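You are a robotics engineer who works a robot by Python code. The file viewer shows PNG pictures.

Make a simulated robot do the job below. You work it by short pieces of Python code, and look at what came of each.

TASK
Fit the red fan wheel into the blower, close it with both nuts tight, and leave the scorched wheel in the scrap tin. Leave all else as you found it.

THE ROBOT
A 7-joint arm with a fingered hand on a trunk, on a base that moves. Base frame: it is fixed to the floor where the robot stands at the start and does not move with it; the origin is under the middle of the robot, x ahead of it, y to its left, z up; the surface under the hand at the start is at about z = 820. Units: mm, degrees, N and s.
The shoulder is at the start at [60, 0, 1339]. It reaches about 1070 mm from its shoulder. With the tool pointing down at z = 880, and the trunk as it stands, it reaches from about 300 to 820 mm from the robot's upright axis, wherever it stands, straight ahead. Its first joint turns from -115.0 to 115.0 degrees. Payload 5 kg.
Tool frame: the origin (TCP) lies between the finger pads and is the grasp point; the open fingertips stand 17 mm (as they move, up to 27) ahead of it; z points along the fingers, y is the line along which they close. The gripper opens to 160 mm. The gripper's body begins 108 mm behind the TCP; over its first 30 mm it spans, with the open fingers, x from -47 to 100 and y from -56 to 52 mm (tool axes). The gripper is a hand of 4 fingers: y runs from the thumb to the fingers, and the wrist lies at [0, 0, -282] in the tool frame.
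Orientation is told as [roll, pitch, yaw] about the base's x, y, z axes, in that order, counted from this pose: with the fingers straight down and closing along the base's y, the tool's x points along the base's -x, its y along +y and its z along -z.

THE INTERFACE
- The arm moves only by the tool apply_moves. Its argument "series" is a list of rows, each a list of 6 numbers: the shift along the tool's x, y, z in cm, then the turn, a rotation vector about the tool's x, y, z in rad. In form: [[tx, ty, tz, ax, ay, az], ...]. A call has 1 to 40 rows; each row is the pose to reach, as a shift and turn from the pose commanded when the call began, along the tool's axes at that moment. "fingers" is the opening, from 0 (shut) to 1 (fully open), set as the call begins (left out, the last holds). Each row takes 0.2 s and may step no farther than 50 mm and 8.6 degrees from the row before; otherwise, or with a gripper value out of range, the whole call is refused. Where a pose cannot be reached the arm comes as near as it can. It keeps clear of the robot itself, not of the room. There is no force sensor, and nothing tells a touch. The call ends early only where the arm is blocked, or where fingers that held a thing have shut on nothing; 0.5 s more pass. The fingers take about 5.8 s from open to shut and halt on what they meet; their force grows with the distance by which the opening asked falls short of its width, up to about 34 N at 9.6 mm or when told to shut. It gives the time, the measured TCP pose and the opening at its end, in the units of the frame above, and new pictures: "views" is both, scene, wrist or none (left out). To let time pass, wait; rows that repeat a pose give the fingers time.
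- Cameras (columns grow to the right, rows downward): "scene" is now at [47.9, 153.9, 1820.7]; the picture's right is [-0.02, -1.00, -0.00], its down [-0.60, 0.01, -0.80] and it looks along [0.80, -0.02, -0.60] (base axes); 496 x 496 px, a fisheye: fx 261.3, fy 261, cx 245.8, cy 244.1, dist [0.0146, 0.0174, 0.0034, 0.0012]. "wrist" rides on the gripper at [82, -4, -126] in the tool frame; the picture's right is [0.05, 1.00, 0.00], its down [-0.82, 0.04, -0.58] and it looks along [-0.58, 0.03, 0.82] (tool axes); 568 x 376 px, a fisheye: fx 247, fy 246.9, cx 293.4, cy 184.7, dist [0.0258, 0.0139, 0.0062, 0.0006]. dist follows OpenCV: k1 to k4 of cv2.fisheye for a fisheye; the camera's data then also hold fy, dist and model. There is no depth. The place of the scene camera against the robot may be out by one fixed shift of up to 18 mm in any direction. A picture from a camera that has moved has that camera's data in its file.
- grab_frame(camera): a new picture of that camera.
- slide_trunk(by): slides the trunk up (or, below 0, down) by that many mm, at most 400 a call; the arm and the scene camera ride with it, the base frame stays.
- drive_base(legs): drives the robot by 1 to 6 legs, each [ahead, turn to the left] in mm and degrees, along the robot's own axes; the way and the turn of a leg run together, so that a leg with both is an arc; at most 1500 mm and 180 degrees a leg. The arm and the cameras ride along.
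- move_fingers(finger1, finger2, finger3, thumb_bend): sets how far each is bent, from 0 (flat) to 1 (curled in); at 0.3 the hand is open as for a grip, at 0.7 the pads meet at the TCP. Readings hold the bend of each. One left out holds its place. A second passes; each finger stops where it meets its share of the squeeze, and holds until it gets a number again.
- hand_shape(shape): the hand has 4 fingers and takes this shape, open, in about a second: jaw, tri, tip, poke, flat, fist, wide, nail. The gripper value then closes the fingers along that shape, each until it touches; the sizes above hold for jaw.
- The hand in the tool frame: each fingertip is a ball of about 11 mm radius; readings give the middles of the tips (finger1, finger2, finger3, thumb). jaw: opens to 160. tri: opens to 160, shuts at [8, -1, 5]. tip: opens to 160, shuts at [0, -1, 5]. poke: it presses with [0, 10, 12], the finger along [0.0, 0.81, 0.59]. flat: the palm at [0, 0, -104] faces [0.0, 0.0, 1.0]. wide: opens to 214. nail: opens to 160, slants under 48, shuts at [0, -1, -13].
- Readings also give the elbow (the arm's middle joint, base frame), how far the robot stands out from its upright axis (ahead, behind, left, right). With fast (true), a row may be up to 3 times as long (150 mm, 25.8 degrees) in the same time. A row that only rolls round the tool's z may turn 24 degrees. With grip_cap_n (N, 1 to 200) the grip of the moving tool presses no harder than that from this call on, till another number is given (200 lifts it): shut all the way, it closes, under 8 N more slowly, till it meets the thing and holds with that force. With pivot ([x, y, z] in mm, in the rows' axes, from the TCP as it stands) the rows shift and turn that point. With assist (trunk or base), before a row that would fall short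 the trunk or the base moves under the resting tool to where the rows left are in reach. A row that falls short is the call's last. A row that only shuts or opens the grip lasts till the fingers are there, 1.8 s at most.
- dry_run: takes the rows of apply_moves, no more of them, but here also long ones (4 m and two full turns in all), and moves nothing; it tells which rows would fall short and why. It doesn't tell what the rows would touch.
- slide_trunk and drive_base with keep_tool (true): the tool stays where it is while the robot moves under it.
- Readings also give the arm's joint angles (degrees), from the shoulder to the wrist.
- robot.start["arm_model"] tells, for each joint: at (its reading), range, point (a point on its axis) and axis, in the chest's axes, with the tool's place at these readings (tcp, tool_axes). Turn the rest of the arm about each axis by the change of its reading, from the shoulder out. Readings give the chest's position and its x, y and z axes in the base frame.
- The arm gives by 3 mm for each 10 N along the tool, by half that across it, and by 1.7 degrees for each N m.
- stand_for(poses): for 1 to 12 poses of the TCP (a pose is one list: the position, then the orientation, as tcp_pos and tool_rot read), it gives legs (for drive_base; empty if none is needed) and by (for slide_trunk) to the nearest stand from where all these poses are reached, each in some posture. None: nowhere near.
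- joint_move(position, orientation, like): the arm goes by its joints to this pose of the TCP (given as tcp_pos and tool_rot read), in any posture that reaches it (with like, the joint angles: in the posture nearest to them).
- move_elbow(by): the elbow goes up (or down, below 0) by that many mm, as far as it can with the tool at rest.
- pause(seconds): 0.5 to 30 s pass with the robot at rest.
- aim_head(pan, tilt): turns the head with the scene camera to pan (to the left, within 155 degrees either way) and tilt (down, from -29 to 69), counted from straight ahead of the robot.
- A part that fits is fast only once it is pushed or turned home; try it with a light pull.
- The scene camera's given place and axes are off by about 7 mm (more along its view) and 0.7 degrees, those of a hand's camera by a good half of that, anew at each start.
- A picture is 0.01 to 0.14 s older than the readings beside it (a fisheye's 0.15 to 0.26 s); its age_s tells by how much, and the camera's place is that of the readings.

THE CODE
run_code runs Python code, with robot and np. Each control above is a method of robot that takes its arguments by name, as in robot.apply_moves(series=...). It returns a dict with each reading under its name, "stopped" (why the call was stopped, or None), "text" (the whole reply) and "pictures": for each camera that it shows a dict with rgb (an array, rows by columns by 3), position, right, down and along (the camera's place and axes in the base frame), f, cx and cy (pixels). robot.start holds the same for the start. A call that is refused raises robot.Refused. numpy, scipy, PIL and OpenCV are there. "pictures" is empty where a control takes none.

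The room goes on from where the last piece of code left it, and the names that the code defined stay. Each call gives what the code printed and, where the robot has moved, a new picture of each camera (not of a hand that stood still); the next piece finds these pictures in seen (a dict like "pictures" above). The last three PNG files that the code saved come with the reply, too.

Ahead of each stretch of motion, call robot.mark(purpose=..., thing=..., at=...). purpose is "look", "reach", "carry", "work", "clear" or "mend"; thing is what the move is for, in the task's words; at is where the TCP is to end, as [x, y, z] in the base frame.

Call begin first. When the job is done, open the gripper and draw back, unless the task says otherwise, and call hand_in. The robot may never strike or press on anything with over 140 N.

Request:
begin()

```text
The code runs in /workdir/runs/start0.
time: 0.0
tcp_pos: [364.7, -526.9, 940.1]
tool_rot: [0.0, 0.0, 0.0]
grip_width: 159.9
shape: jaw
bend: [0.3, 0.3, 0.3, 0.3]
fingertips: [[29.4, 90.5, 6.9], [0.1, 91.2, 7.2], [-30.2, 90.3, 7.0], [0.3, -91.9, 4.1]]
joint angles: [89.7, 67.8, 44.4, 87.4, -73.4, 58.4, -129.4]
elbow: [87.8, -371.1, 1459.5]
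trunk travel left (down, up): [-948.0, 42.0]
robot x, y, heading: [-2.3, -1.5, 0.0]
stands out: [430.0, 302.0, 345.0, 634.0]
chest position: [-0.9, -0.5, 1338.2]
chest axes: [[1.0, 0.0, 0.0], [0.0, 1.0, 0.0002], [0.0, -0.0002, 1.0]]
head pan, tilt: [-1.3, 36.8]
at 0 s; pictures: scene, wrist
```

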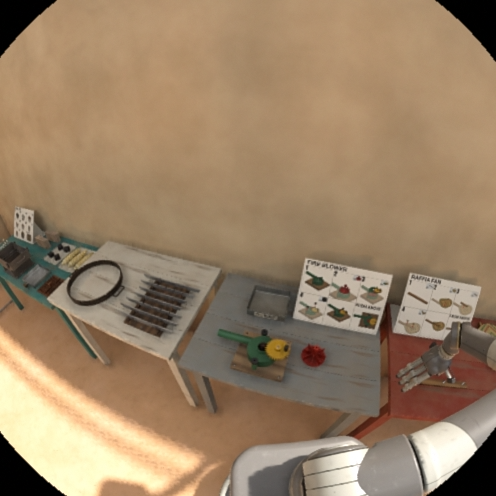

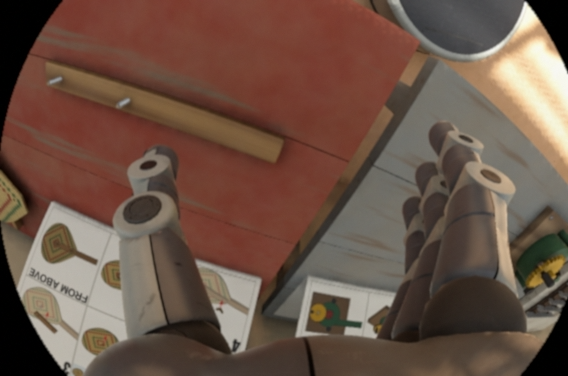

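```python
import cv2
from PIL import Image
print(robot.start.keys())
print(robot.start['arm_model'])
p=robot.start['pictures']['scene']
print({k:v for k,v in p.items() if k!='rgb'})
def crop(p,x0,y0,x1,y1,s,name):
    im=p['rgb'][y0:y1,x0:x1]
    im=cv2.resize(im,None,fx=s,fy=s,interpolation=cv2.INTER_CUBIC)
    Image.fromarray(im).save(name)
crop(p,290,250,400,340,9,'a.png')
crop(p,205,275,340,395,8,'b.png')
```

```text
dict_keys(['stopped', 'text', 'time', 'tcp_pos', 'tool_rot', 'grip_width', 'shape', 'bend', 'fingertips', 'joint angles', 'elbow', 'trunk travel left (down, up)', 'robot x, y, heading', 'stands out', 'chest position', 'chest axes', 'head pan, tilt', 'pictures', 'arm_model'])
{'at': [89.72, 67.75, 44.43, 87.42, -73.42, 58.4, -129.36], 'range': [[-112.0, 112.0], [-18.0, 155.0], [-147.0, 147.0], [2.0, 147.0], [-164.0, 164.0], [-164.0, 164.0], [-172.0, 172.0]], 'point': [[60.0, 0.2, -99.9], [60.0, 0.2, 0.1], [60.5, -107.2, 44.0], [89.4, -368.4, 120.5], [176.5, -443.3, 55.7], [363.9, -525.8, -116.2], [363.9, -525.8, -186.2]], 'axis': [[0.0, -0.0002, -1.0], [1.0, 0.0048, 0.0], [0.0045, -0.9255, 0.3787], [0.7128, 0.2686, 0.648], [0.7009, -0.3085, -0.6431], [0.5493, 0.6694, -0.5002], [0.0, -0.0001, -1.0]], 'slides': [False, False, False, False, False, False, False], 'tcp': [363.9, -525.8, -397.9], 'tool_axes': [[-1.0, 0.0003, 0.0], [0.0003, 1.0, -0.0001], [0.0, -0.0001, -1.0]]}
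{'position': array([  47.9,  153.9, 1820.7]), 'right': array([-2.220e-02, -9.998e-01, -2.000e-04]), 'down': array([-0.5994,  0.0134, -0.8003]), 'along': array([ 0.8001, -0.0177, -0.5996]), 'f': 261.3, 'cx': 245.8, 'cy': 244.1, 'fy': 261.0, 'dist': array([0.0146, 0.0174, 0.0034, 0.0012]), 'model': 'fisheye', 'age_s': 0.196}
at 0 s; pictures: a.png, b.png
```

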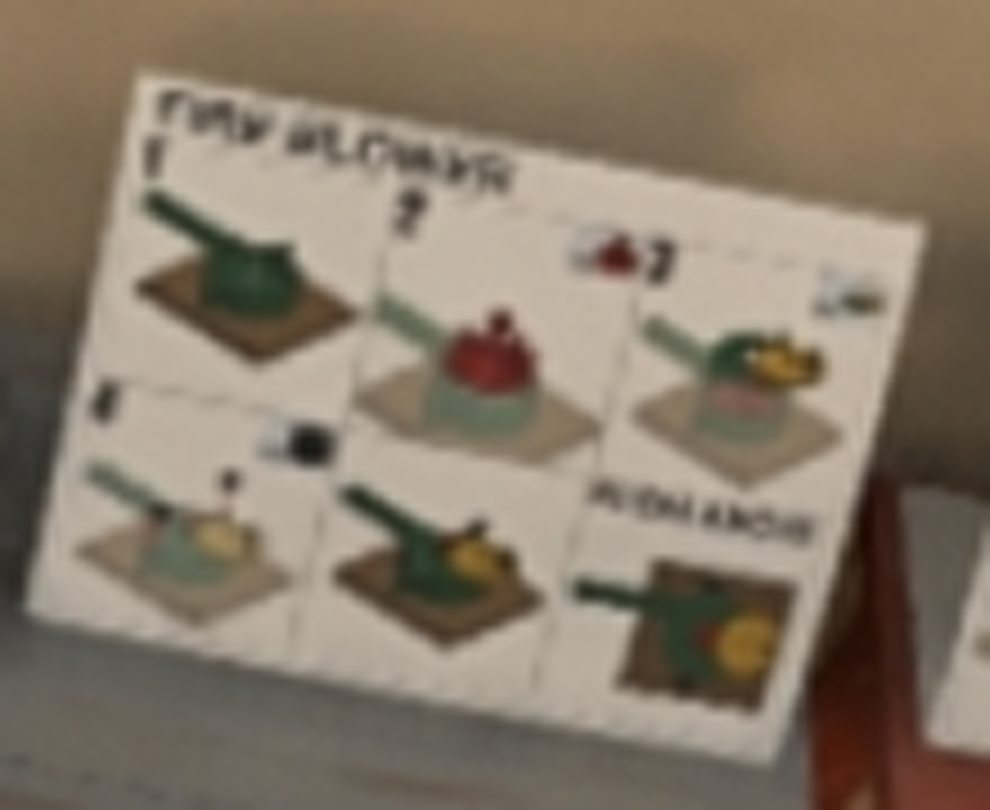

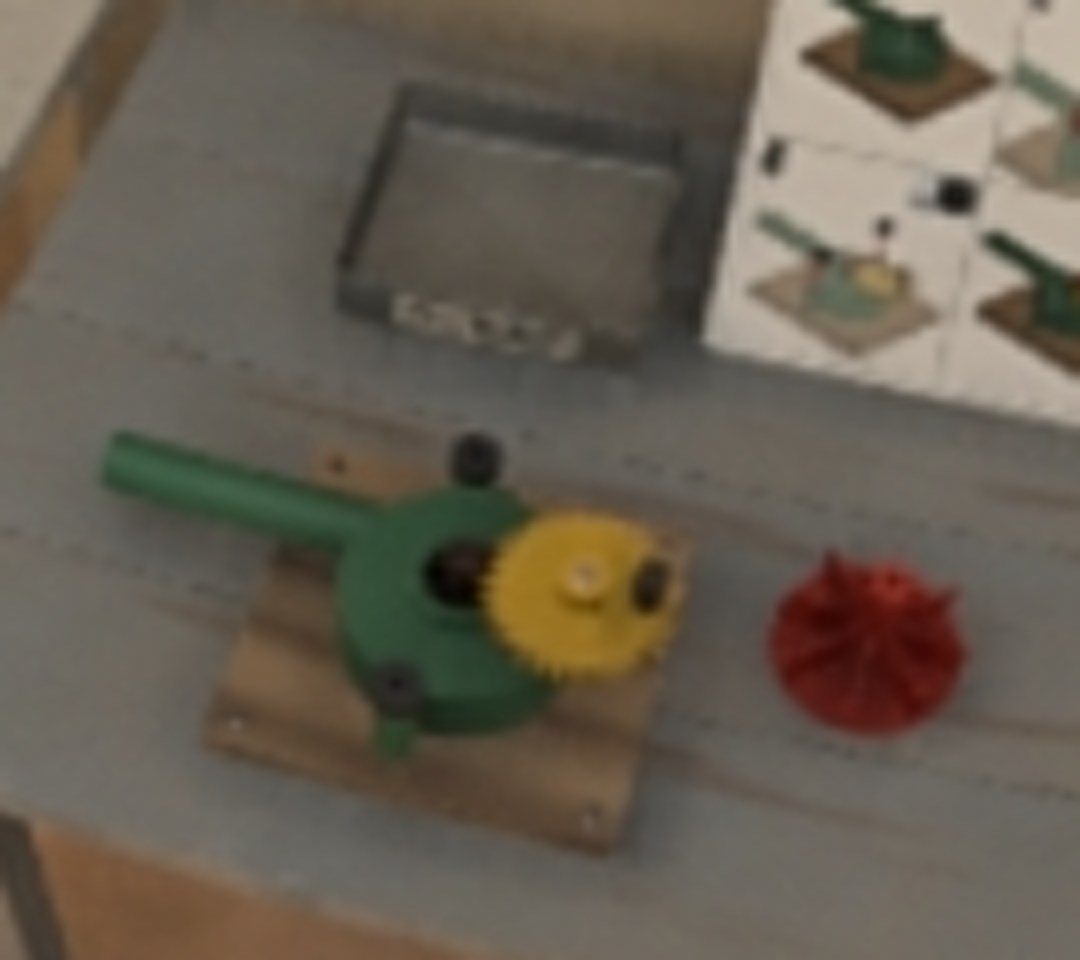

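```python
from scipy.spatial.transform import Rotation as Rot
def KD(p):
    return np.array([[p['f'],0,p['cx']],[0,p['fy'],p['cy']],[0,0,1.]]),np.array(p['dist'],float)
def Rc(p): return np.stack([p['right'],p['down'],p['along']],1)
def ray(p,u,v):
    x=(u-p['cx'])/p['f']; y=(v-p['cy'])/p['fy']; td=np.hypot(x,y); k=p['dist']; t=td
    for i in range(30):
        t=td/(1+k[0]*t**2+k[1]*t**4+k[2]*t**6+k[3]*t**8)
    d=np.array([np.sin(t)*x/max(td,1e-9),np.sin(t)*y/max(td,1e-9),np.cos(t)])
    return Rc(p)@d
def hit(p,u,v,z):
    d=ray(p,u,v); o=np.array(p['position']); return o+d*(z-o[2])/d[2]
def proj(p,P):
    P=np.asarray(P,float); c=(P-p['position'])@Rc(p)
    r=np.hypot(c[...,0],c[...,1]); t=np.arctan2(r,c[...,2]); k=p['dist']
    td=t*(1+k[0]*t**2+k[1]*t**4+k[2]*t**6+k[3]*t**8)
    r=np.maximum(r,1e-9)
    return np.stack([p['cx']+p['f']*td*c[...,0]/r,p['cy']+p['fy']*td*c[...,1]/r],-1)
def tri(obs):
    A=np.zeros((3,3));b=np.zeros(3)
    for p,u,v in obs:
        d=ray(p,u,v); M=np.eye(3)-np.outer(d,d); A+=M; b+=M@p['position']
    X=np.linalg.solve(A,b)
    return X,[np.round(proj(p,X)-[u,v],1) for p,u,v in obs]
np.set_printoptions(precision=1,suppress=True)
S0=p; W0=robot.start['pictures']['wrist']
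for n,(u,v,z) in dict(nutfar=(476,458,900),nutnear=(396,685,900),hole=(460,572,880),gear=(585,580,900),red=(868,650,825),b1=(205,740,820),b2=(615,855,820),b3=(700,525,835),b4=(320,445,835),tin=(520,230,820),spout=(110,460,860)).items():
    print(n,hit(p,205+u/8-.44,275+v/8-.44,z))
for u,v in [(178,366),(380,417),(222,271),(381,335),(297,318),(381,336)]:
    print(u,v,hit(p,u,v,820))
```

```text
nutfar [665.   64.2 900. ]
nutnear [531.7 111.5 900. ]
hole [607.3  75.2 880. ]
gear [587.6  14.7 900. ]
red [ 575.8 -144.3  825. ]
b1 [542.7 207.1 820. ]
b2 [469.7   3.1 820. ]
b3 [657.1 -61.9 835. ]
b4 [720.1 144.6 835. ]
tin [888.8  17.1 820. ]
spout [694.  259.2 860. ]
178 366 [541.5 425.7 820. ]
380 417 [ 262.9 -366.5  820. ]
222 271 [1132.8  264.3  820. ]
381 335 [ 646.3 -503.2  820. ]
297 318 [ 789.9 -106.5  820. ]
381 336 [ 640.7 -501.1  820. ]
at 0 s; pictures: none, as the robot has not moved
```

```python
from scipy.spatial.transform import Slerp
R0=np.diag([-1.,1,-1])
def RR(r,p,y): return Rot.from_euler('xyz',[r,p,y],degrees=True).as_matrix()@R0
def rpy(R): return Rot.from_matrix(R@R0).as_euler('xyz',degrees=True)
class St: pass
st=St(); st.P=np.array(robot.start['tcp_pos'],float); st.R=RR(*robot.start['tool_rot']); st.last=robot.start
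def rows_of(poses):
    return [list(map(float,np.r_[st.R.T@(P-st.P)/10,Rot.from_matrix(st.R.T@R).as_rotvec()])) for P,R in poses]
def path(way,v=35,w=7.0,blend=0):
    # way: list of (P,R); smooth start and end, rounded corners
    Ps=[st.P]+[np.array(a,float) for a,b in way]; Rs=[st.R]+[b for a,b in way]
    L=[max(np.linalg.norm(Ps[i+1]-Ps[i])/v,np.degrees(Rot.from_matrix(Rs[i].T@Rs[i+1]).magnitude())/w,1e-6) for i in range(len(way))]
    s=np.r_[0,np.cumsum(L)]; T=s[-1]
    n=int(np.ceil(T+1.0))
    sp=np.ones(n)
    if n>=3: sp[0]=sp[-1]=.5
    ts=np.cumsum(sp)/sp.sum()*T
    sl=Slerp(s,Rot.from_matrix(np.array(Rs))); Pa=np.array(Ps)
    f=lambda t:np.array([np.interp(t,s,Pa[:,k]) for k in range(3)])
    out=[]
    for t in ts:
        t=min(t,T); b=min(blend,t,T-t)
        P=np.mean([f(t+x) for x in np.linspace(-b,b,9)],0)
        out.append((P,sl(t).as_matrix()))
    return out
def show(r):
    print('t',r['time'],'tcp',r['tcp_pos'],'rot',r['tool_rot'],'w',r['grip_width'],'stopped',r['stopped']); print('  q',r['joint angles'],'elbow',r['elbow'],'tips',np.array(r['fingertips']).tolist())
def run(poses,fingers=None,views=None,quiet=False,**kw):
    for i in range(0,len(poses),40):
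        ch=poses[i:i+40]; a=dict(series=rows_of(ch),**kw)
        if fingers is not None and i==0: a['fingers']=float(fingers)
        if views and i+40>=len(poses): a['views']=views
        r=robot.apply_moves(**a); st.last=r
        if r['stopped']:
            print(r['text']); st.P=np.array(r['tcp_pos'],float); st.R=RR(*r['tool_rot']); return r
        st.P,st.R=np.array(ch[-1][0],float),ch[-1][1]
    if not quiet: show(r)
    return r
def dry(way): print(robot.dry_run(series=rows_of([(np.array(a,float),b) for a,b in way]))['text'])
def big(p,name,s=2):
    Image.fromarray(cv2.resize(p['rgb'],None,fx=s,fy=s,interpolation=cv2.INTER_CUBIC)).save(name)
dry([([490,-170,1030],RR(0,0,-19)),([530,110,1000],RR(0,0,-19)),([530,110,900],RR(0,0,-19)),([665,64,900],RR(0,0,-19)),([860,20,900],RR(0,0,-19))])
print(robot.stand_for(poses=[[530,110,900,0,0,-19],[880,17,870,0,0,-19],[575,-145,850,0,0,-19]]))
```

```text
would fall short: row 5 (row 5: the arm is stretched; short by 31.0 mm and 0.0 degrees; no clear posture reaches the last pose from here; it does with the base 100.0 mm ahead and 0.0 to the left; it does with the tool turned by [13.0, -27.0, 0.0] degrees about the base axes; with assist the robot looks for a place from which the rows are in reach)
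fingertips at the last pose, as now bent (base frame): [[860.0, 116.0, 893.0], [889.0, 106.0, 893.0], [917.0, 96.0, 893.0], [829.0, -66.0, 896.0]]
{'stopped': None, 'text': 'legs: [[225.0, 0.0]]\nby: 0.0', 'legs': [[225.0, 0.0]], 'by': 0.0, 'pictures': {}}
at 0 s; pictures: scene, wrist
```

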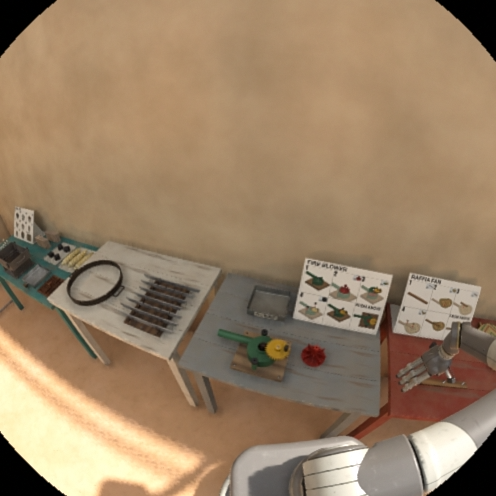

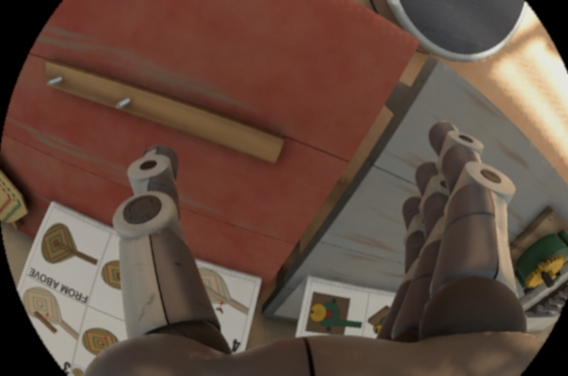

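```python
robot.mark(purpose='reach',thing='near nut of the blower',at=[532,111,900])
r=run(path([([440,-380,985],RR(0,0,-10)),([540,-170,985],RR(0,0,-19))],blend=1.5),views='both')
W1=r['pictures']['wrist'];S1=r['pictures']['scene']
def bigr(p,name,s=2):
    Image.fromarray(cv2.resize(p['rgb'][::-1,::-1],None,fx=s,fy=s,interpolation=cv2.INTER_CUBIC)).save(name)
bigr(W1,'a.png',2.5)
```

```text
t 3.0 tcp [540.0, -171.0, 984.9] rot [-0.1, 0.3, -18.8] w 159.9 stopped None
  q [58.1, 56.6, 48.7, 109.3, -75.7, 53.3, -58.9] elbow [262.0, -271.0, 1526.7] tips [[29.3, 90.0, 6.4], [0.1, 89.1, 6.0], [-30.4, 90.1, 5.9], [0.3, -91.9, 4.1]]
at 3 s; pictures: scene, wrist, a.png
```

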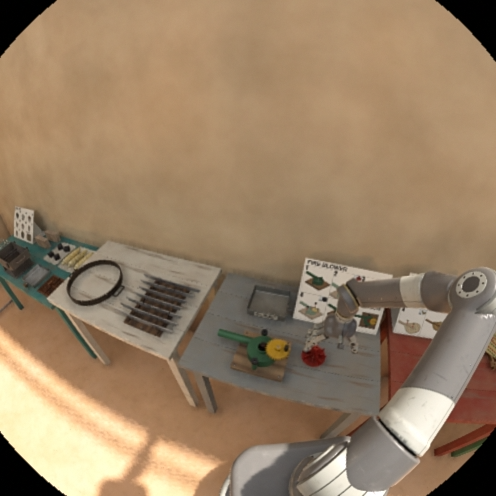

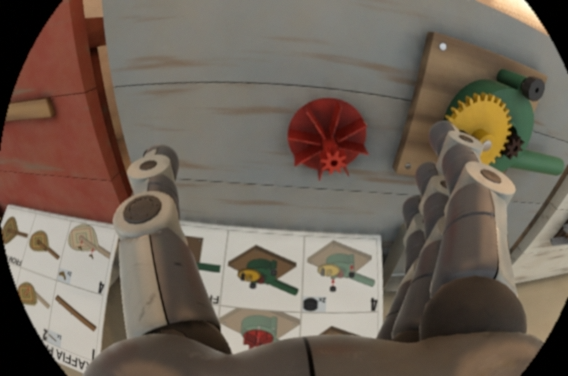

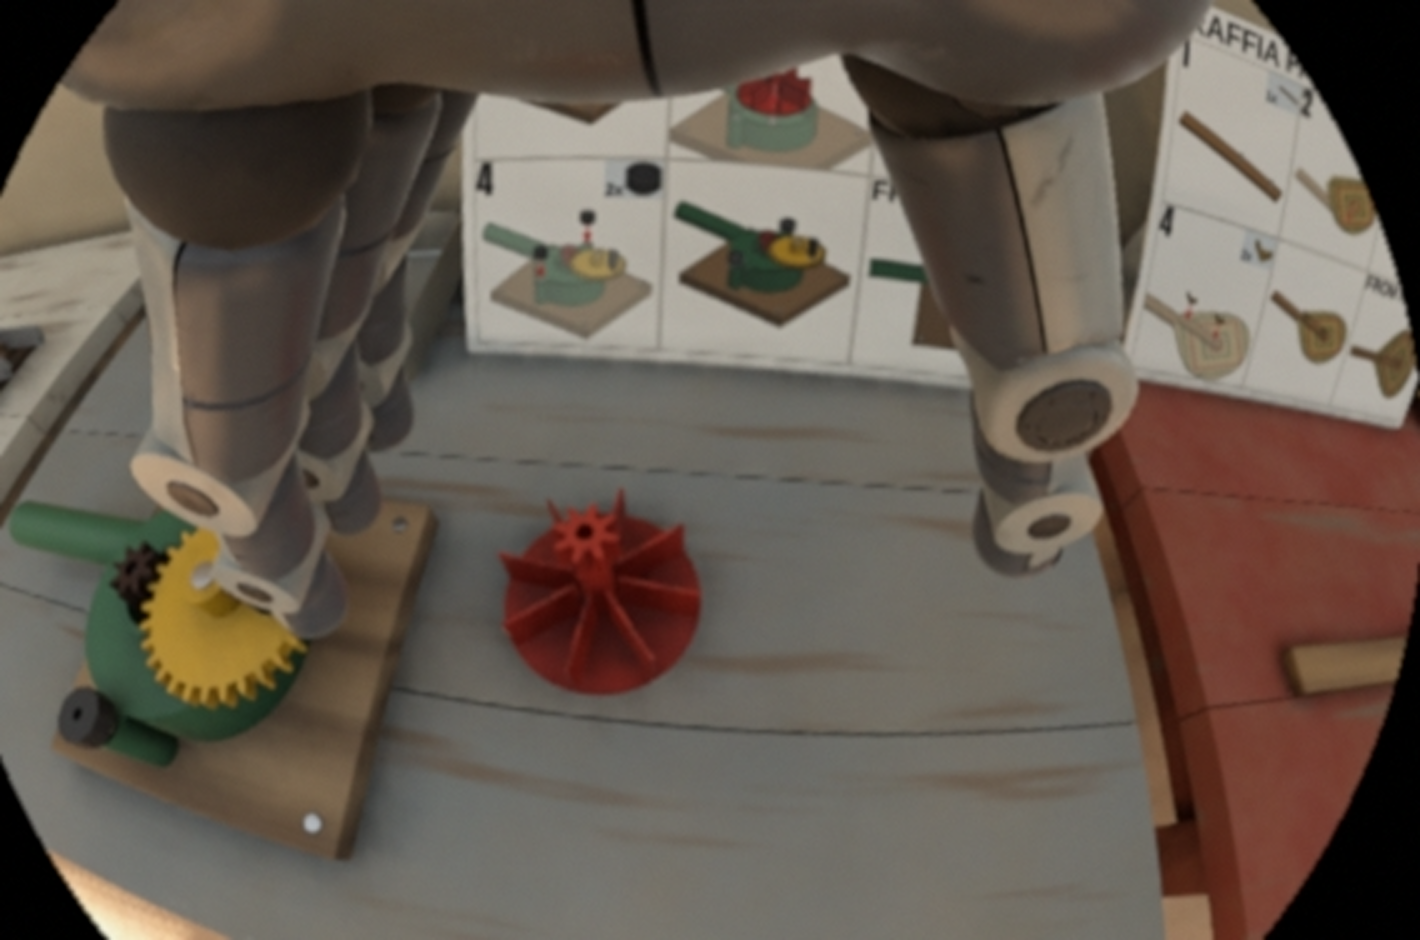

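```python
r=run(path([([575,40,985],RR(0,0,-19))]),views='both')
W2=robot.grab_frame(camera='wrist')['pictures']['wrist'];S2=r['pictures']['scene']
bigr(W2,'a.png',2.5)
print({k:v for k,v in W2.items() if k!='rgb'})
```

```text
t 5.0 tcp [574.6, 40.3, 984.3] rot [-0.1, -0.2, -18.9] w 159.9 stopped None
  q [35.2, 58.5, 50.8, 108.4, -78.8, 55.4, -34.4] elbow [358.1, -172.5, 1522.1] tips [[29.3, 90.0, 6.4], [0.1, 89.1, 6.0], [-30.4, 90.1, 5.9], [0.3, -91.9, 4.1]]
{'position': array([ 496.3,   60.6, 1109.5]), 'right': array([ 0.3,  1. , -0. ]), 'down': array([ 0.8, -0.2,  0.6]), 'along': array([ 0.6, -0.2, -0.8]), 'f': 247.0, 'cx': 293.4, 'cy': 184.7, 'fy': 246.9, 'dist': array([0., 0., 0., 0.]), 'model': 'fisheye', 'age_s': 0.225}
at 5 s; pictures: scene, wrist, a.png
```

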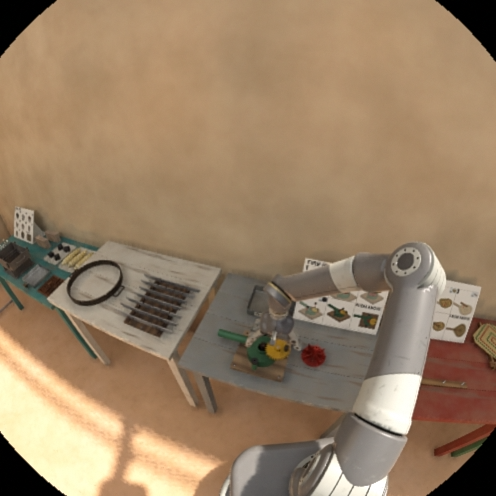

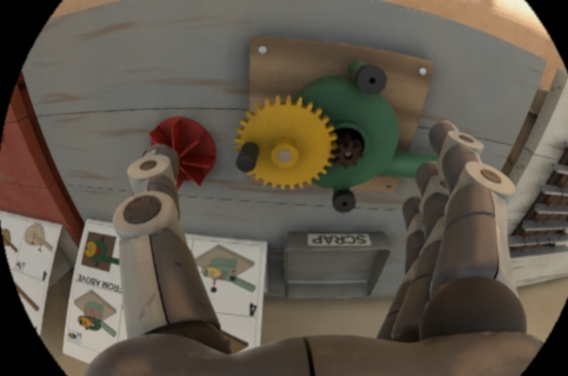

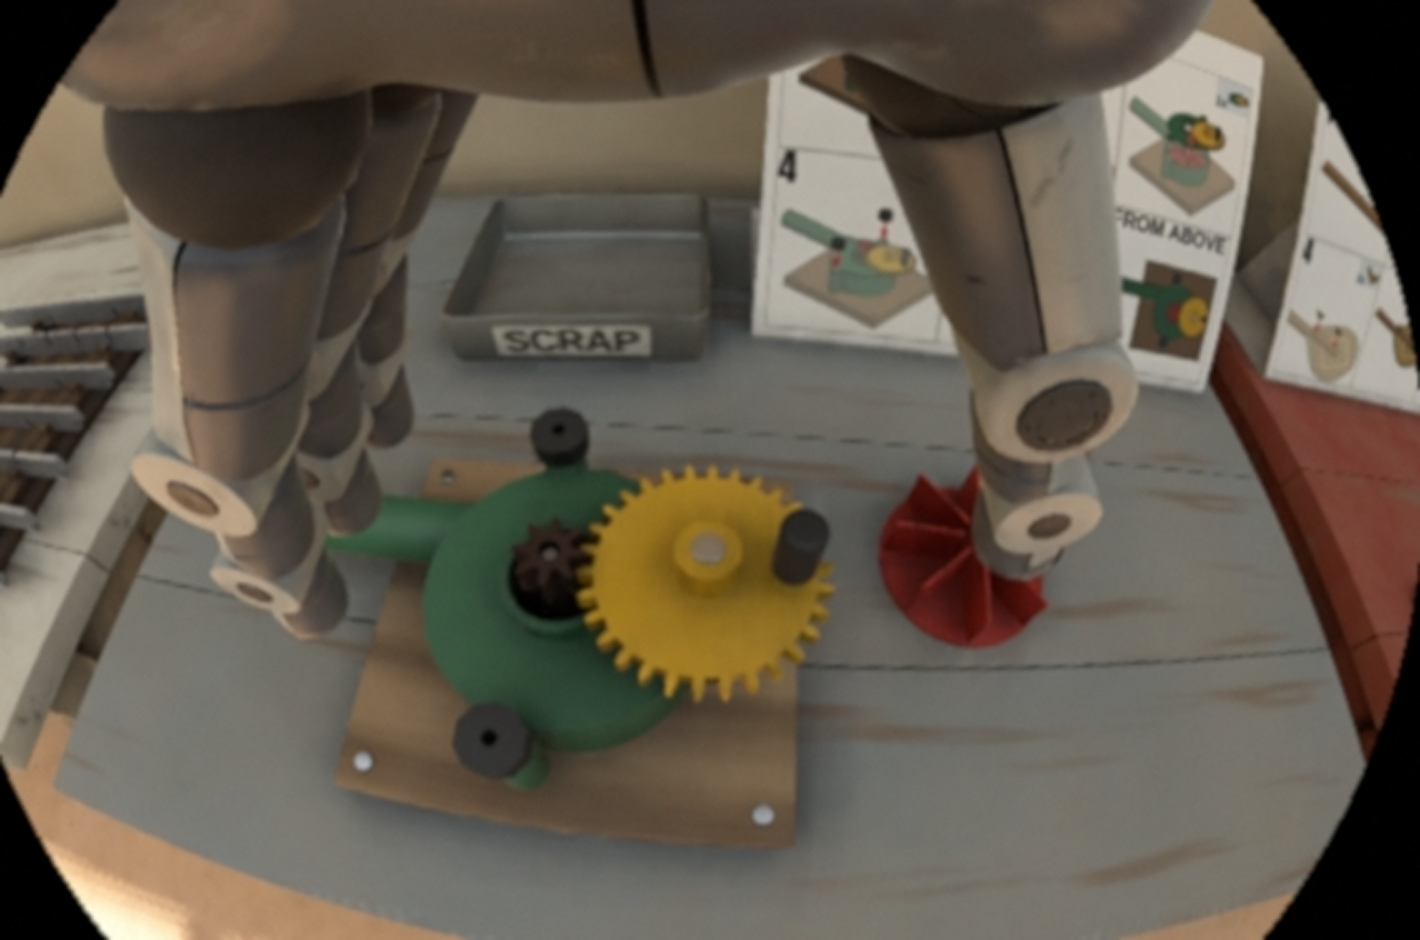

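```python
def zoom(p,x0,y0,x1,y1,name,s=None,pts=None,curves=None,gain=1.0,step=10):
    s=s or int(1100/max(x1-x0,y1-y0))
    im=p['rgb'][y0:y1,x0:x1].astype(np.float32)/255
    im=np.clip(im,0,1)**(1/gain)
    im=np.clip(cv2.resize(im,None,fx=s,fy=s,interpolation=cv2.INTER_CUBIC)*255,0,255).astype(np.uint8).copy()
    f=lambda u,v:(int(round((u-x0+.5)*s-.5)),int(round((v-y0+.5)*s-.5)))
    for u in range((x0//step+1)*step,x1,step):
        a=f(u,y0)[0]; cv2.line(im,(a,0),(a,8),(255,255,0),1); cv2.putText(im,str(u),(a-14,22),0,.42,(255,255,0),1)
    for v in range((y0//step+1)*step,y1,step):
        a=f(x0,v)[1]; cv2.line(im,(0,a),(8,a),(255,255,0),1); cv2.putText(im,str(v),(10,a+4),0,.42,(255,255,0),1)
    for P in (pts if pts is not None else []):
        uv=proj(p,P) if len(P)==3 else P
        cv2.drawMarker(im,f(*uv),(0,255,255),cv2.MARKER_CROSS,12,1)
    for C in (curves or []):
        uv=proj(p,C); cv2.polylines(im,[np.array([f(*a) for a in uv])],False,(0,255,255),1,cv2.LINE_AA)
    Image.fromarray(im).save(name); print(name,'u=%.2f+X/%d, v=%.2f+Y/%d'%(x0-.5+.5/s,s,y0-.5+.5/s,s))
def circ(c,r,R=np.eye(3)):
    t=np.linspace(0,2*np.pi,60); return np.array(c)+np.stack([r*np.cos(t),r*np.sin(t),0*t],1)@R.T
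zoom(W1,385,20,568,190,'a.png',gain=1.5)
zoom(W2,225,25,445,225,'b.png',gain=1.5)
zoom(W1,275,85,385,195,'c.png',gain=1.5)
```

```text
a.png u=384.58+X/6, v=19.58+Y/6
b.png u=224.60+X/5, v=24.60+Y/5
c.png u=274.55+X/10, v=84.55+Y/10
at 5 s; pictures: a.png, b.png, c.png
```

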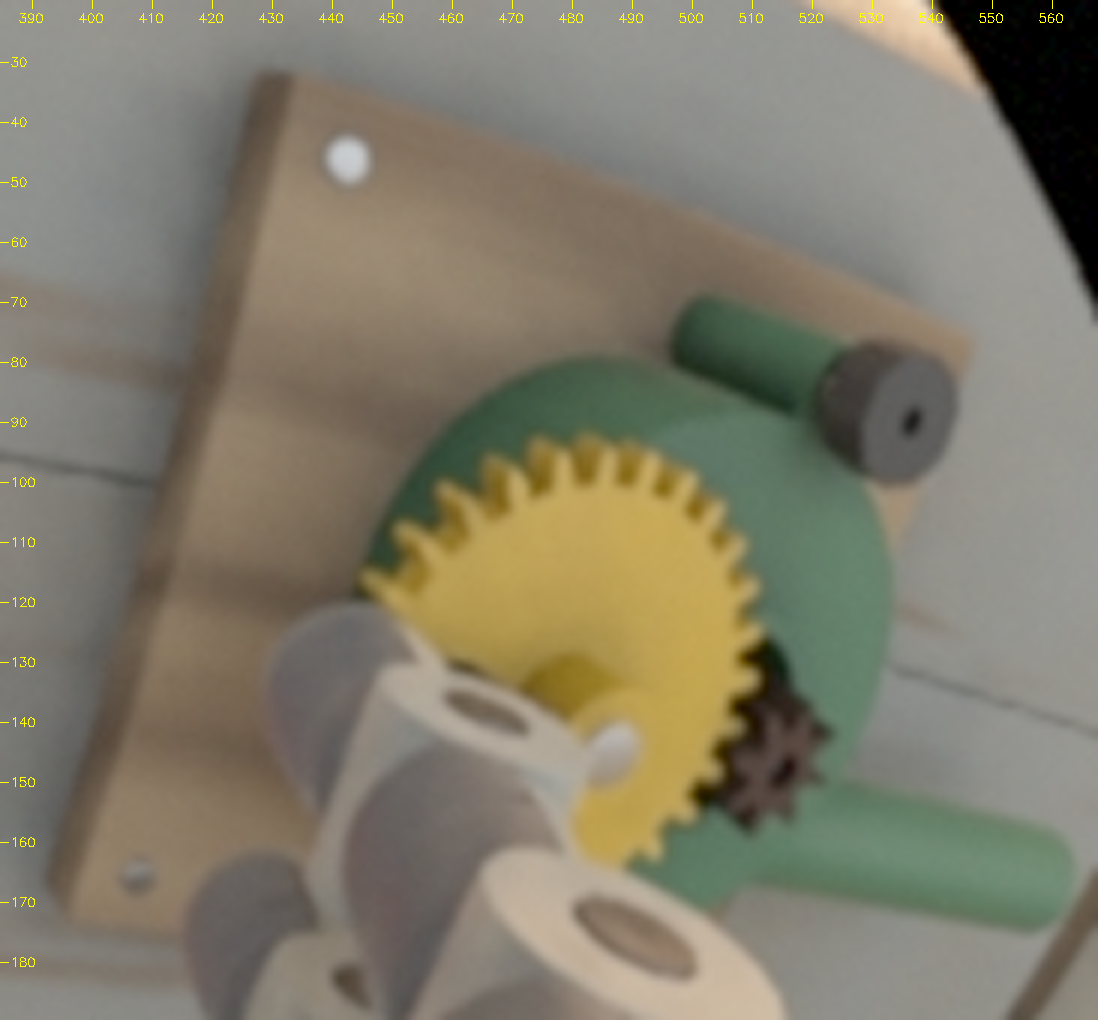

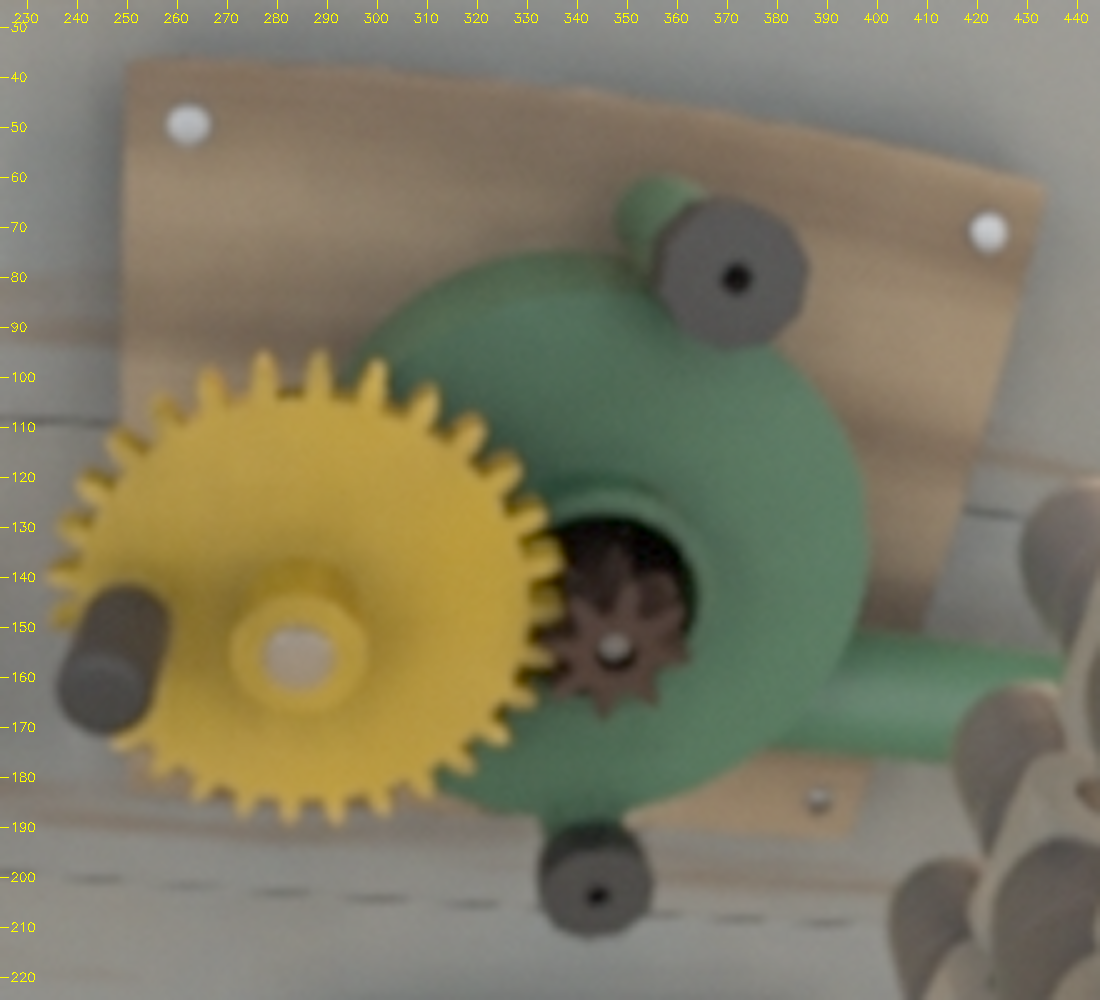

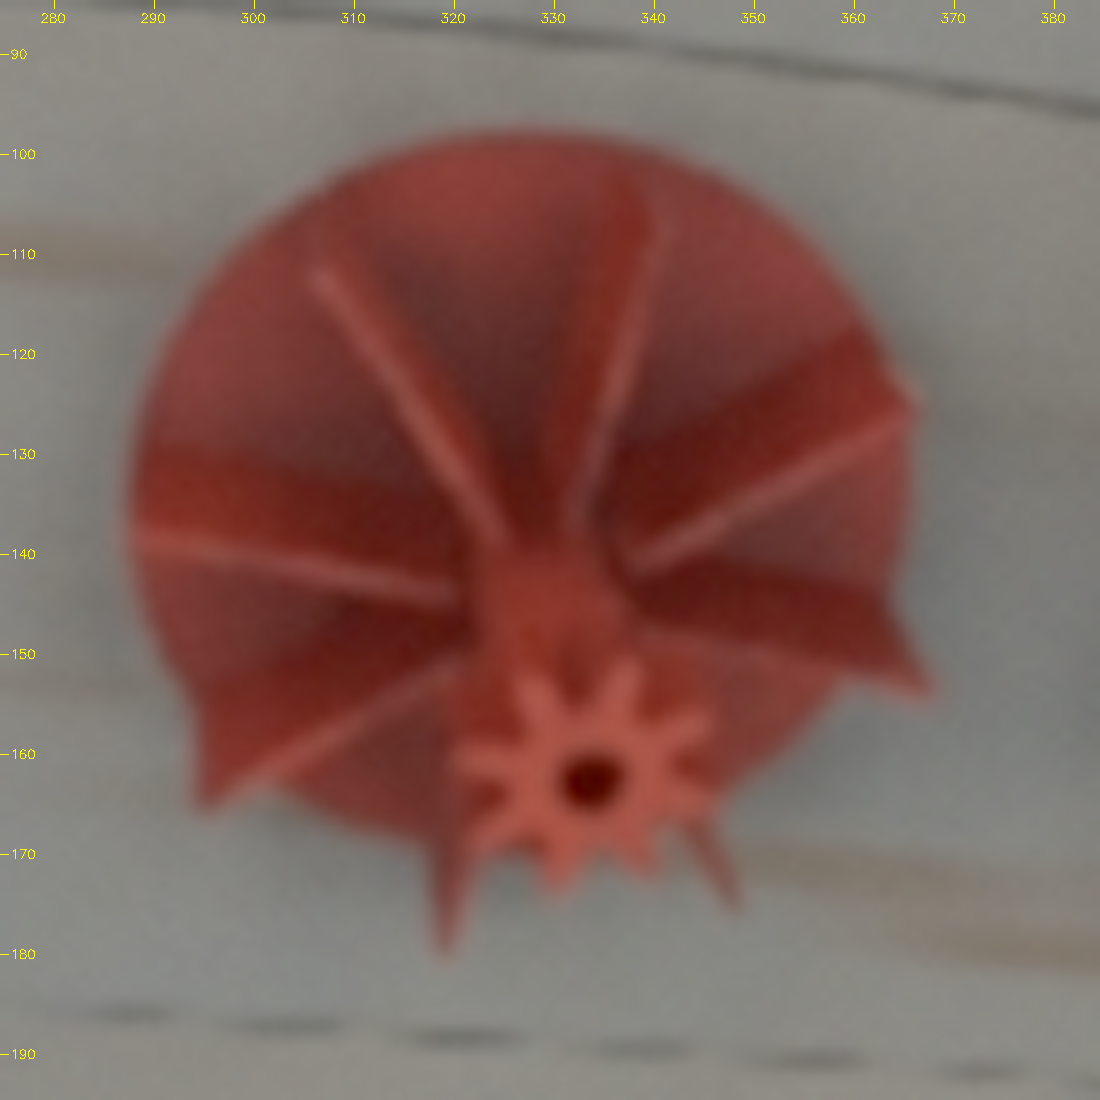

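```python
a=lambda X,Y:(W1,384.58+X/6,19.58+Y/6)
b=lambda X,Y:(W2,224.6+X/5,24.6+Y/5)
OBS=dict(s1=[a(348,160),b(188,124)],nutN=[a(912,421),b(736,278)],pin=[a(785,768),b(615,652)],hub=[a(613,752),b(299,657)],c1=[a(295,72),b(128,60)])
for k,o in OBS.items(): print(k,*tri(o))
zN=tri(OBS['nutN'])[0][2]
print('far',hit(*b(598,895),zN))
print('nut dia',np.linalg.norm(hit(*b(662,275),zN)-hit(*b(809,275),zN)))
print('s2',hit(*b(988,231),838),'s3',hit(*b(818,800),838),'s4',hit(*a(137,876),838))
```

```text
s1 [508.4  20.8 823. ] [array([ 0. , -1.7]), array([0.3, 1.8])]
nutN [557.1 116.4 888.9] [array([ 0.1, -1.8]), array([0.1, 2.4])]
pin [620.6  79.3 902.4] [array([-0.1, -1.9]), array([0.2, 2.4])]
hub [600.1  22.  912.4] [array([-0.1, -2.1]), array([0.2, 2.4])]
c1 [490.1  12.3 819.8] [array([ 0. , -1.5]), array([0.3, 1.6])]
far [689.1  66.9 888.9]
nut dia 27.894883531533914
s2 [568.1 192.2 838. ] s3 [717.6 135.5 838. ] s4 [658.  -45.7 838. ]
at 5 s; pictures: none, as the robot has not moved
```

```python
def tool_pose(r): return np.array(r['tcp_pos'],float),RR(*r['tool_rot'])
def sph(p,c,rad):
    d=c-p['position']; L=np.linalg.norm(d); d/=L
    e1=np.cross(d,[0.3,0.1,1]); e1/=np.linalg.norm(e1); e2=np.cross(d,e1)
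    return circ(c-d*rad**2/L,rad*np.sqrt(1-(rad/L)**2),np.stack([e1,e2,d],1))
r2=st.last
P,R=tool_pose(r2)
np.set_printoptions(precision=3)
print(R.T@(W2['position']-P)); print(R.T@Rc(W2))
cur=[sph(W2,P+R@np.array(t),11) for t in r2['fingertips']]
zoom(W2,390,100,500,240,'a.png',curves=cur,gain=1.5)
zoom(W2,110,120,200,210,'b.png',curves=cur,gain=1.5)
np.set_printoptions(precision=1)
```

```text
[  80.216   -6.376 -125.47 ]
[[ 0.051 -0.817 -0.575]
 [ 0.999  0.043  0.029]
 [ 0.001 -0.576  0.818]]
a.png u=389.57+X/7, v=99.57+Y/7
b.png u=109.54+X/12, v=119.54+Y/12
at 5 s; pictures: a.png, b.png
```

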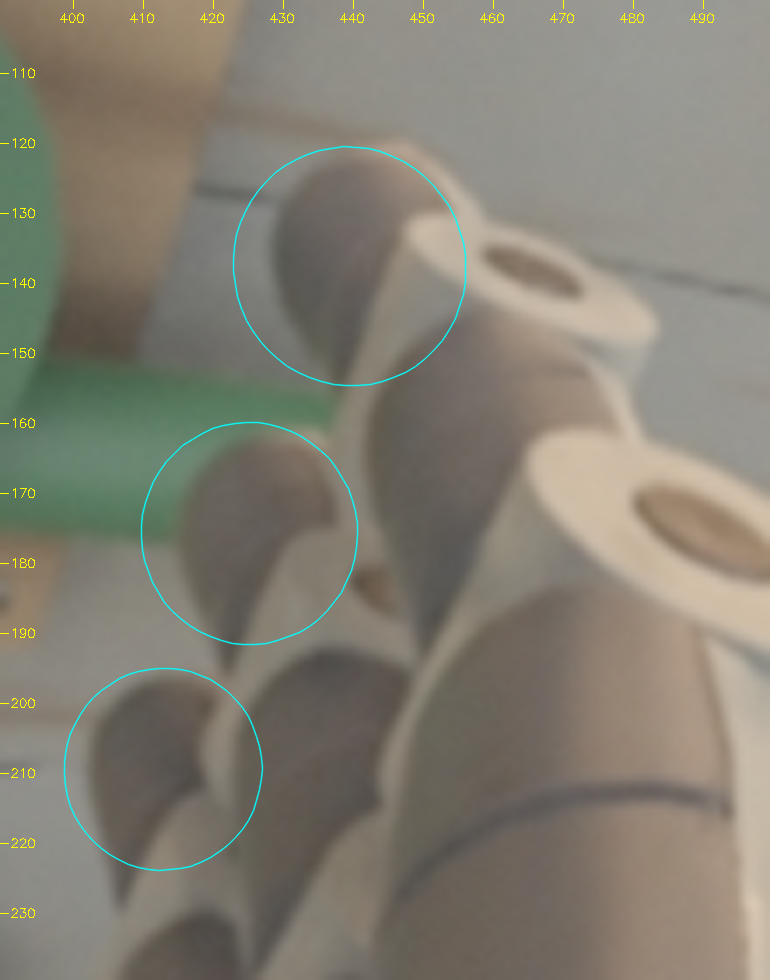

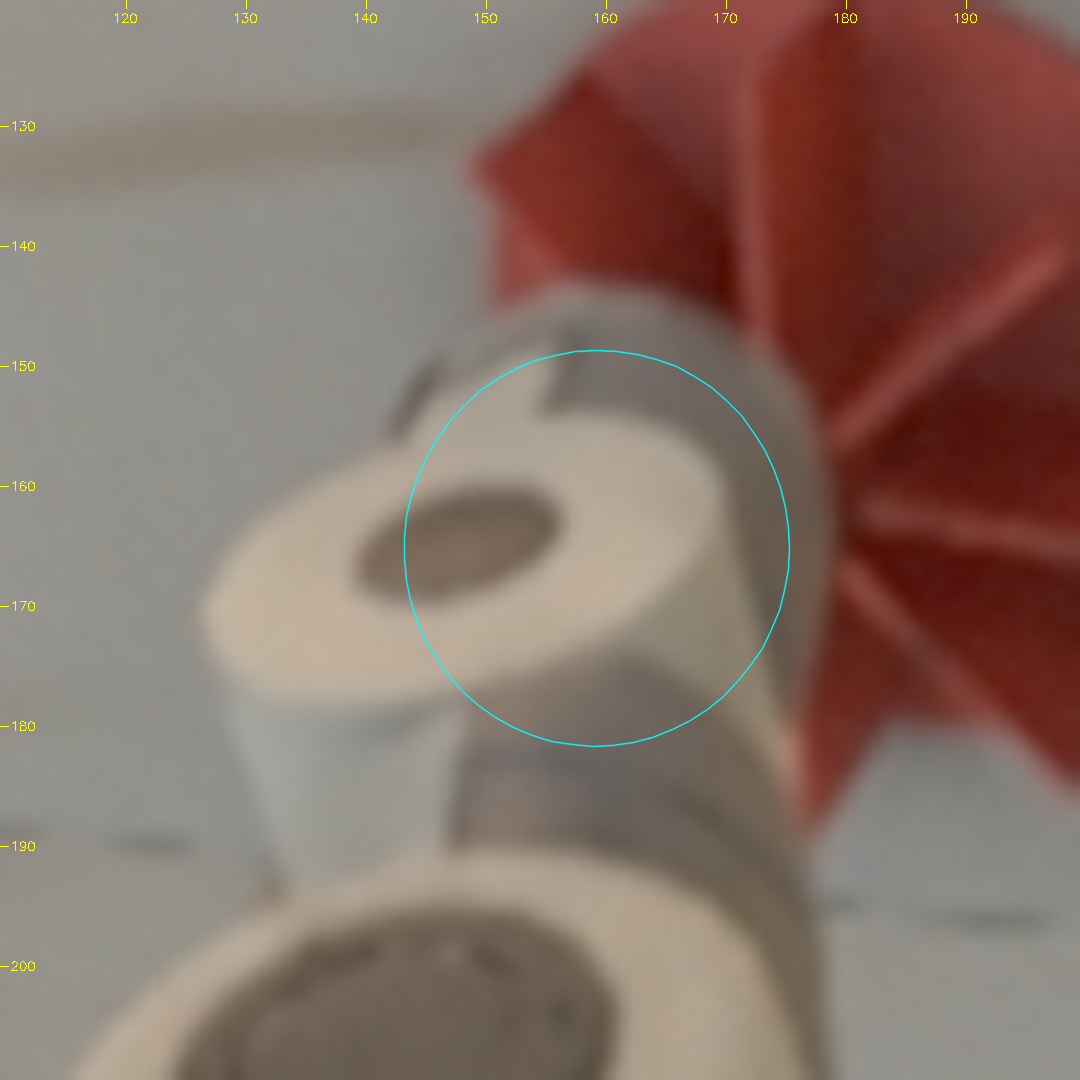

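```python
PICS={}
def snap(name):
    r=robot.grab_frame(camera='wrist'); p=r['pictures']['wrist']
    p['cmdP']=st.P.copy(); p['cmdR']=st.R.copy(); p['read']={k:v for k,v in r.items() if k not in('pictures',)}; p['last']={k:v for k,v in st.last.items() if k not in('pictures',)}
    PICS[name]=p; return p
W1['cmdP']=np.array([540,-170,985.]);W1['cmdR']=RR(0,0,-19);W2['cmdP']=st.P.copy();W2['cmdR']=st.R.copy()
PICS['W1']=W1;PICS['W2']=W2
t=snap('W2b'); print(t['read']['text']); print(t['position'],W2['position'],r2['pictures']['wrist']['position'])
r=robot.hand_shape(shape='tip'); show(r)
r=run(path([([563,92,955],RR(0,0,-110))],w=8.2),fingers=0.33)
W3=snap('W3'); big(W3,'a.png')
```

```text
taken
[ 496.3   60.6 1109.5] [ 496.3   60.6 1109.5] [ 496.3   60.6 1109.5]
t 5.9 tcp [574.4, 38.1, 983.7] rot [0.0, -0.2, -18.8] w 159.9 stopped None
  q [35.4, 58.5, 50.8, 108.5, -78.7, 55.3, -34.5] elbow [353.9, -172.0, 1518.8] tips [[29.8, 123.0, -13.3], [0.1, 89.1, 6.0], [-29.6, 123.4, -12.9], [-0.1, -93.2, 4.2]]
t 9.0 tcp [563.1, 94.3, 954.5] rot [0.1, 0.0, -110.0] w 53.7 stopped None
  q [24.7, 58.2, 43.9, 108.3, -75.0, 48.5, 64.4] elbow [382.7, -118.3, 1515.9] tips [[30.6, 121.3, -11.6], [-0.2, 36.3, 6.2], [-30.4, 125.4, -15.4], [0.1, -38.8, 4.0]]
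at 9 s; pictures: scene, wrist, a.png
```

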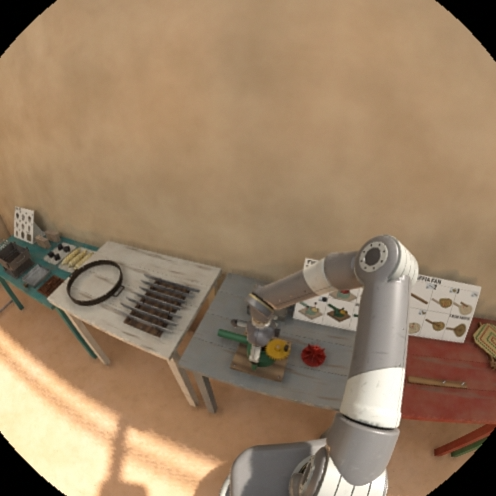

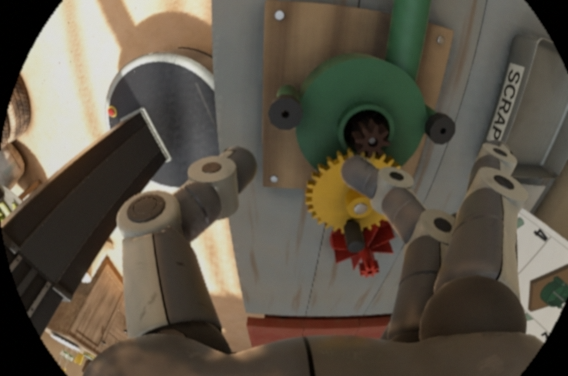

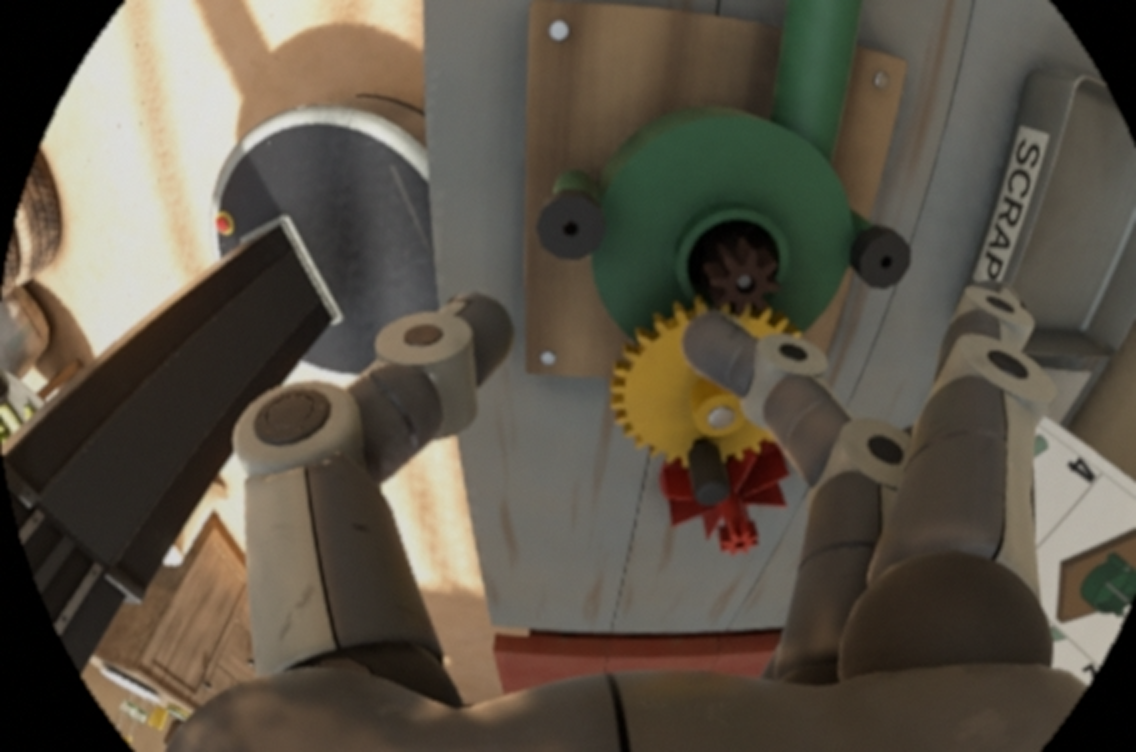

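```python
np.set_printoptions(precision=2)
print(st.last['bend'])
Rm0=W2['cmdR'].T@Rc(W2)
for k in ['W1','W2','W3']:
    p=PICS[k]; print(k,p['cmdR'].T@(p['position']-p['cmdP']),np.degrees(Rot.from_matrix(p['cmdR'].T@Rc(p)@Rm0.T).as_rotvec()))
p=W0; print(R0.T@(p['position']-robot.start['tcp_pos']),np.degrees(Rot.from_matrix(R0.T@Rc(p)@Rm0.T).as_rotvec()))
def toolhit(p,u,v,x):
    o=p['cmdR'].T@(p['position']-p['cmdP']); d=p['cmdR'].T@ray(p,u,v); return o+d*(x-o[0])/d[0]
for n,(u,v,x) in dict(dip=(794,352,10),pip=(884,450,11),tip_=(421,335,13),tmcp=(292,418,15)).items(): print(n,toolhit(W3,u/2,v/2,x))
zoom(W3,255,0,465,210,'a.png',gain=1.6)
zoom(W3,295,140,425,285,'b.png',gain=1.6)
```

```text
[0.03, 0.57, 0.01, 0.56]
W1 [  78.8    -7.35 -125.5 ] [-0.07  0.41 -0.04]
W2 [  81.12   -6.14 -124.5 ] [-0. -0. -0.]
W3 [  82.96   -3.06 -125.5 ] [-0.18  0.1  -0.03]
[  80.6   -3.9 -125. ] [-0.12  0.03  0.11]
dip [10.   62.96 -8.44]
pip [ 11.    72.07 -51.62]
tip_ [ 13.   -44.75 -13.51]
tmcp [ 15.   -64.46 -52.72]
a.png u=254.60+X/5, v=-0.40+Y/5
b.png u=294.57+X/7, v=139.57+Y/7
at 9 s; pictures: a.png, b.png
```

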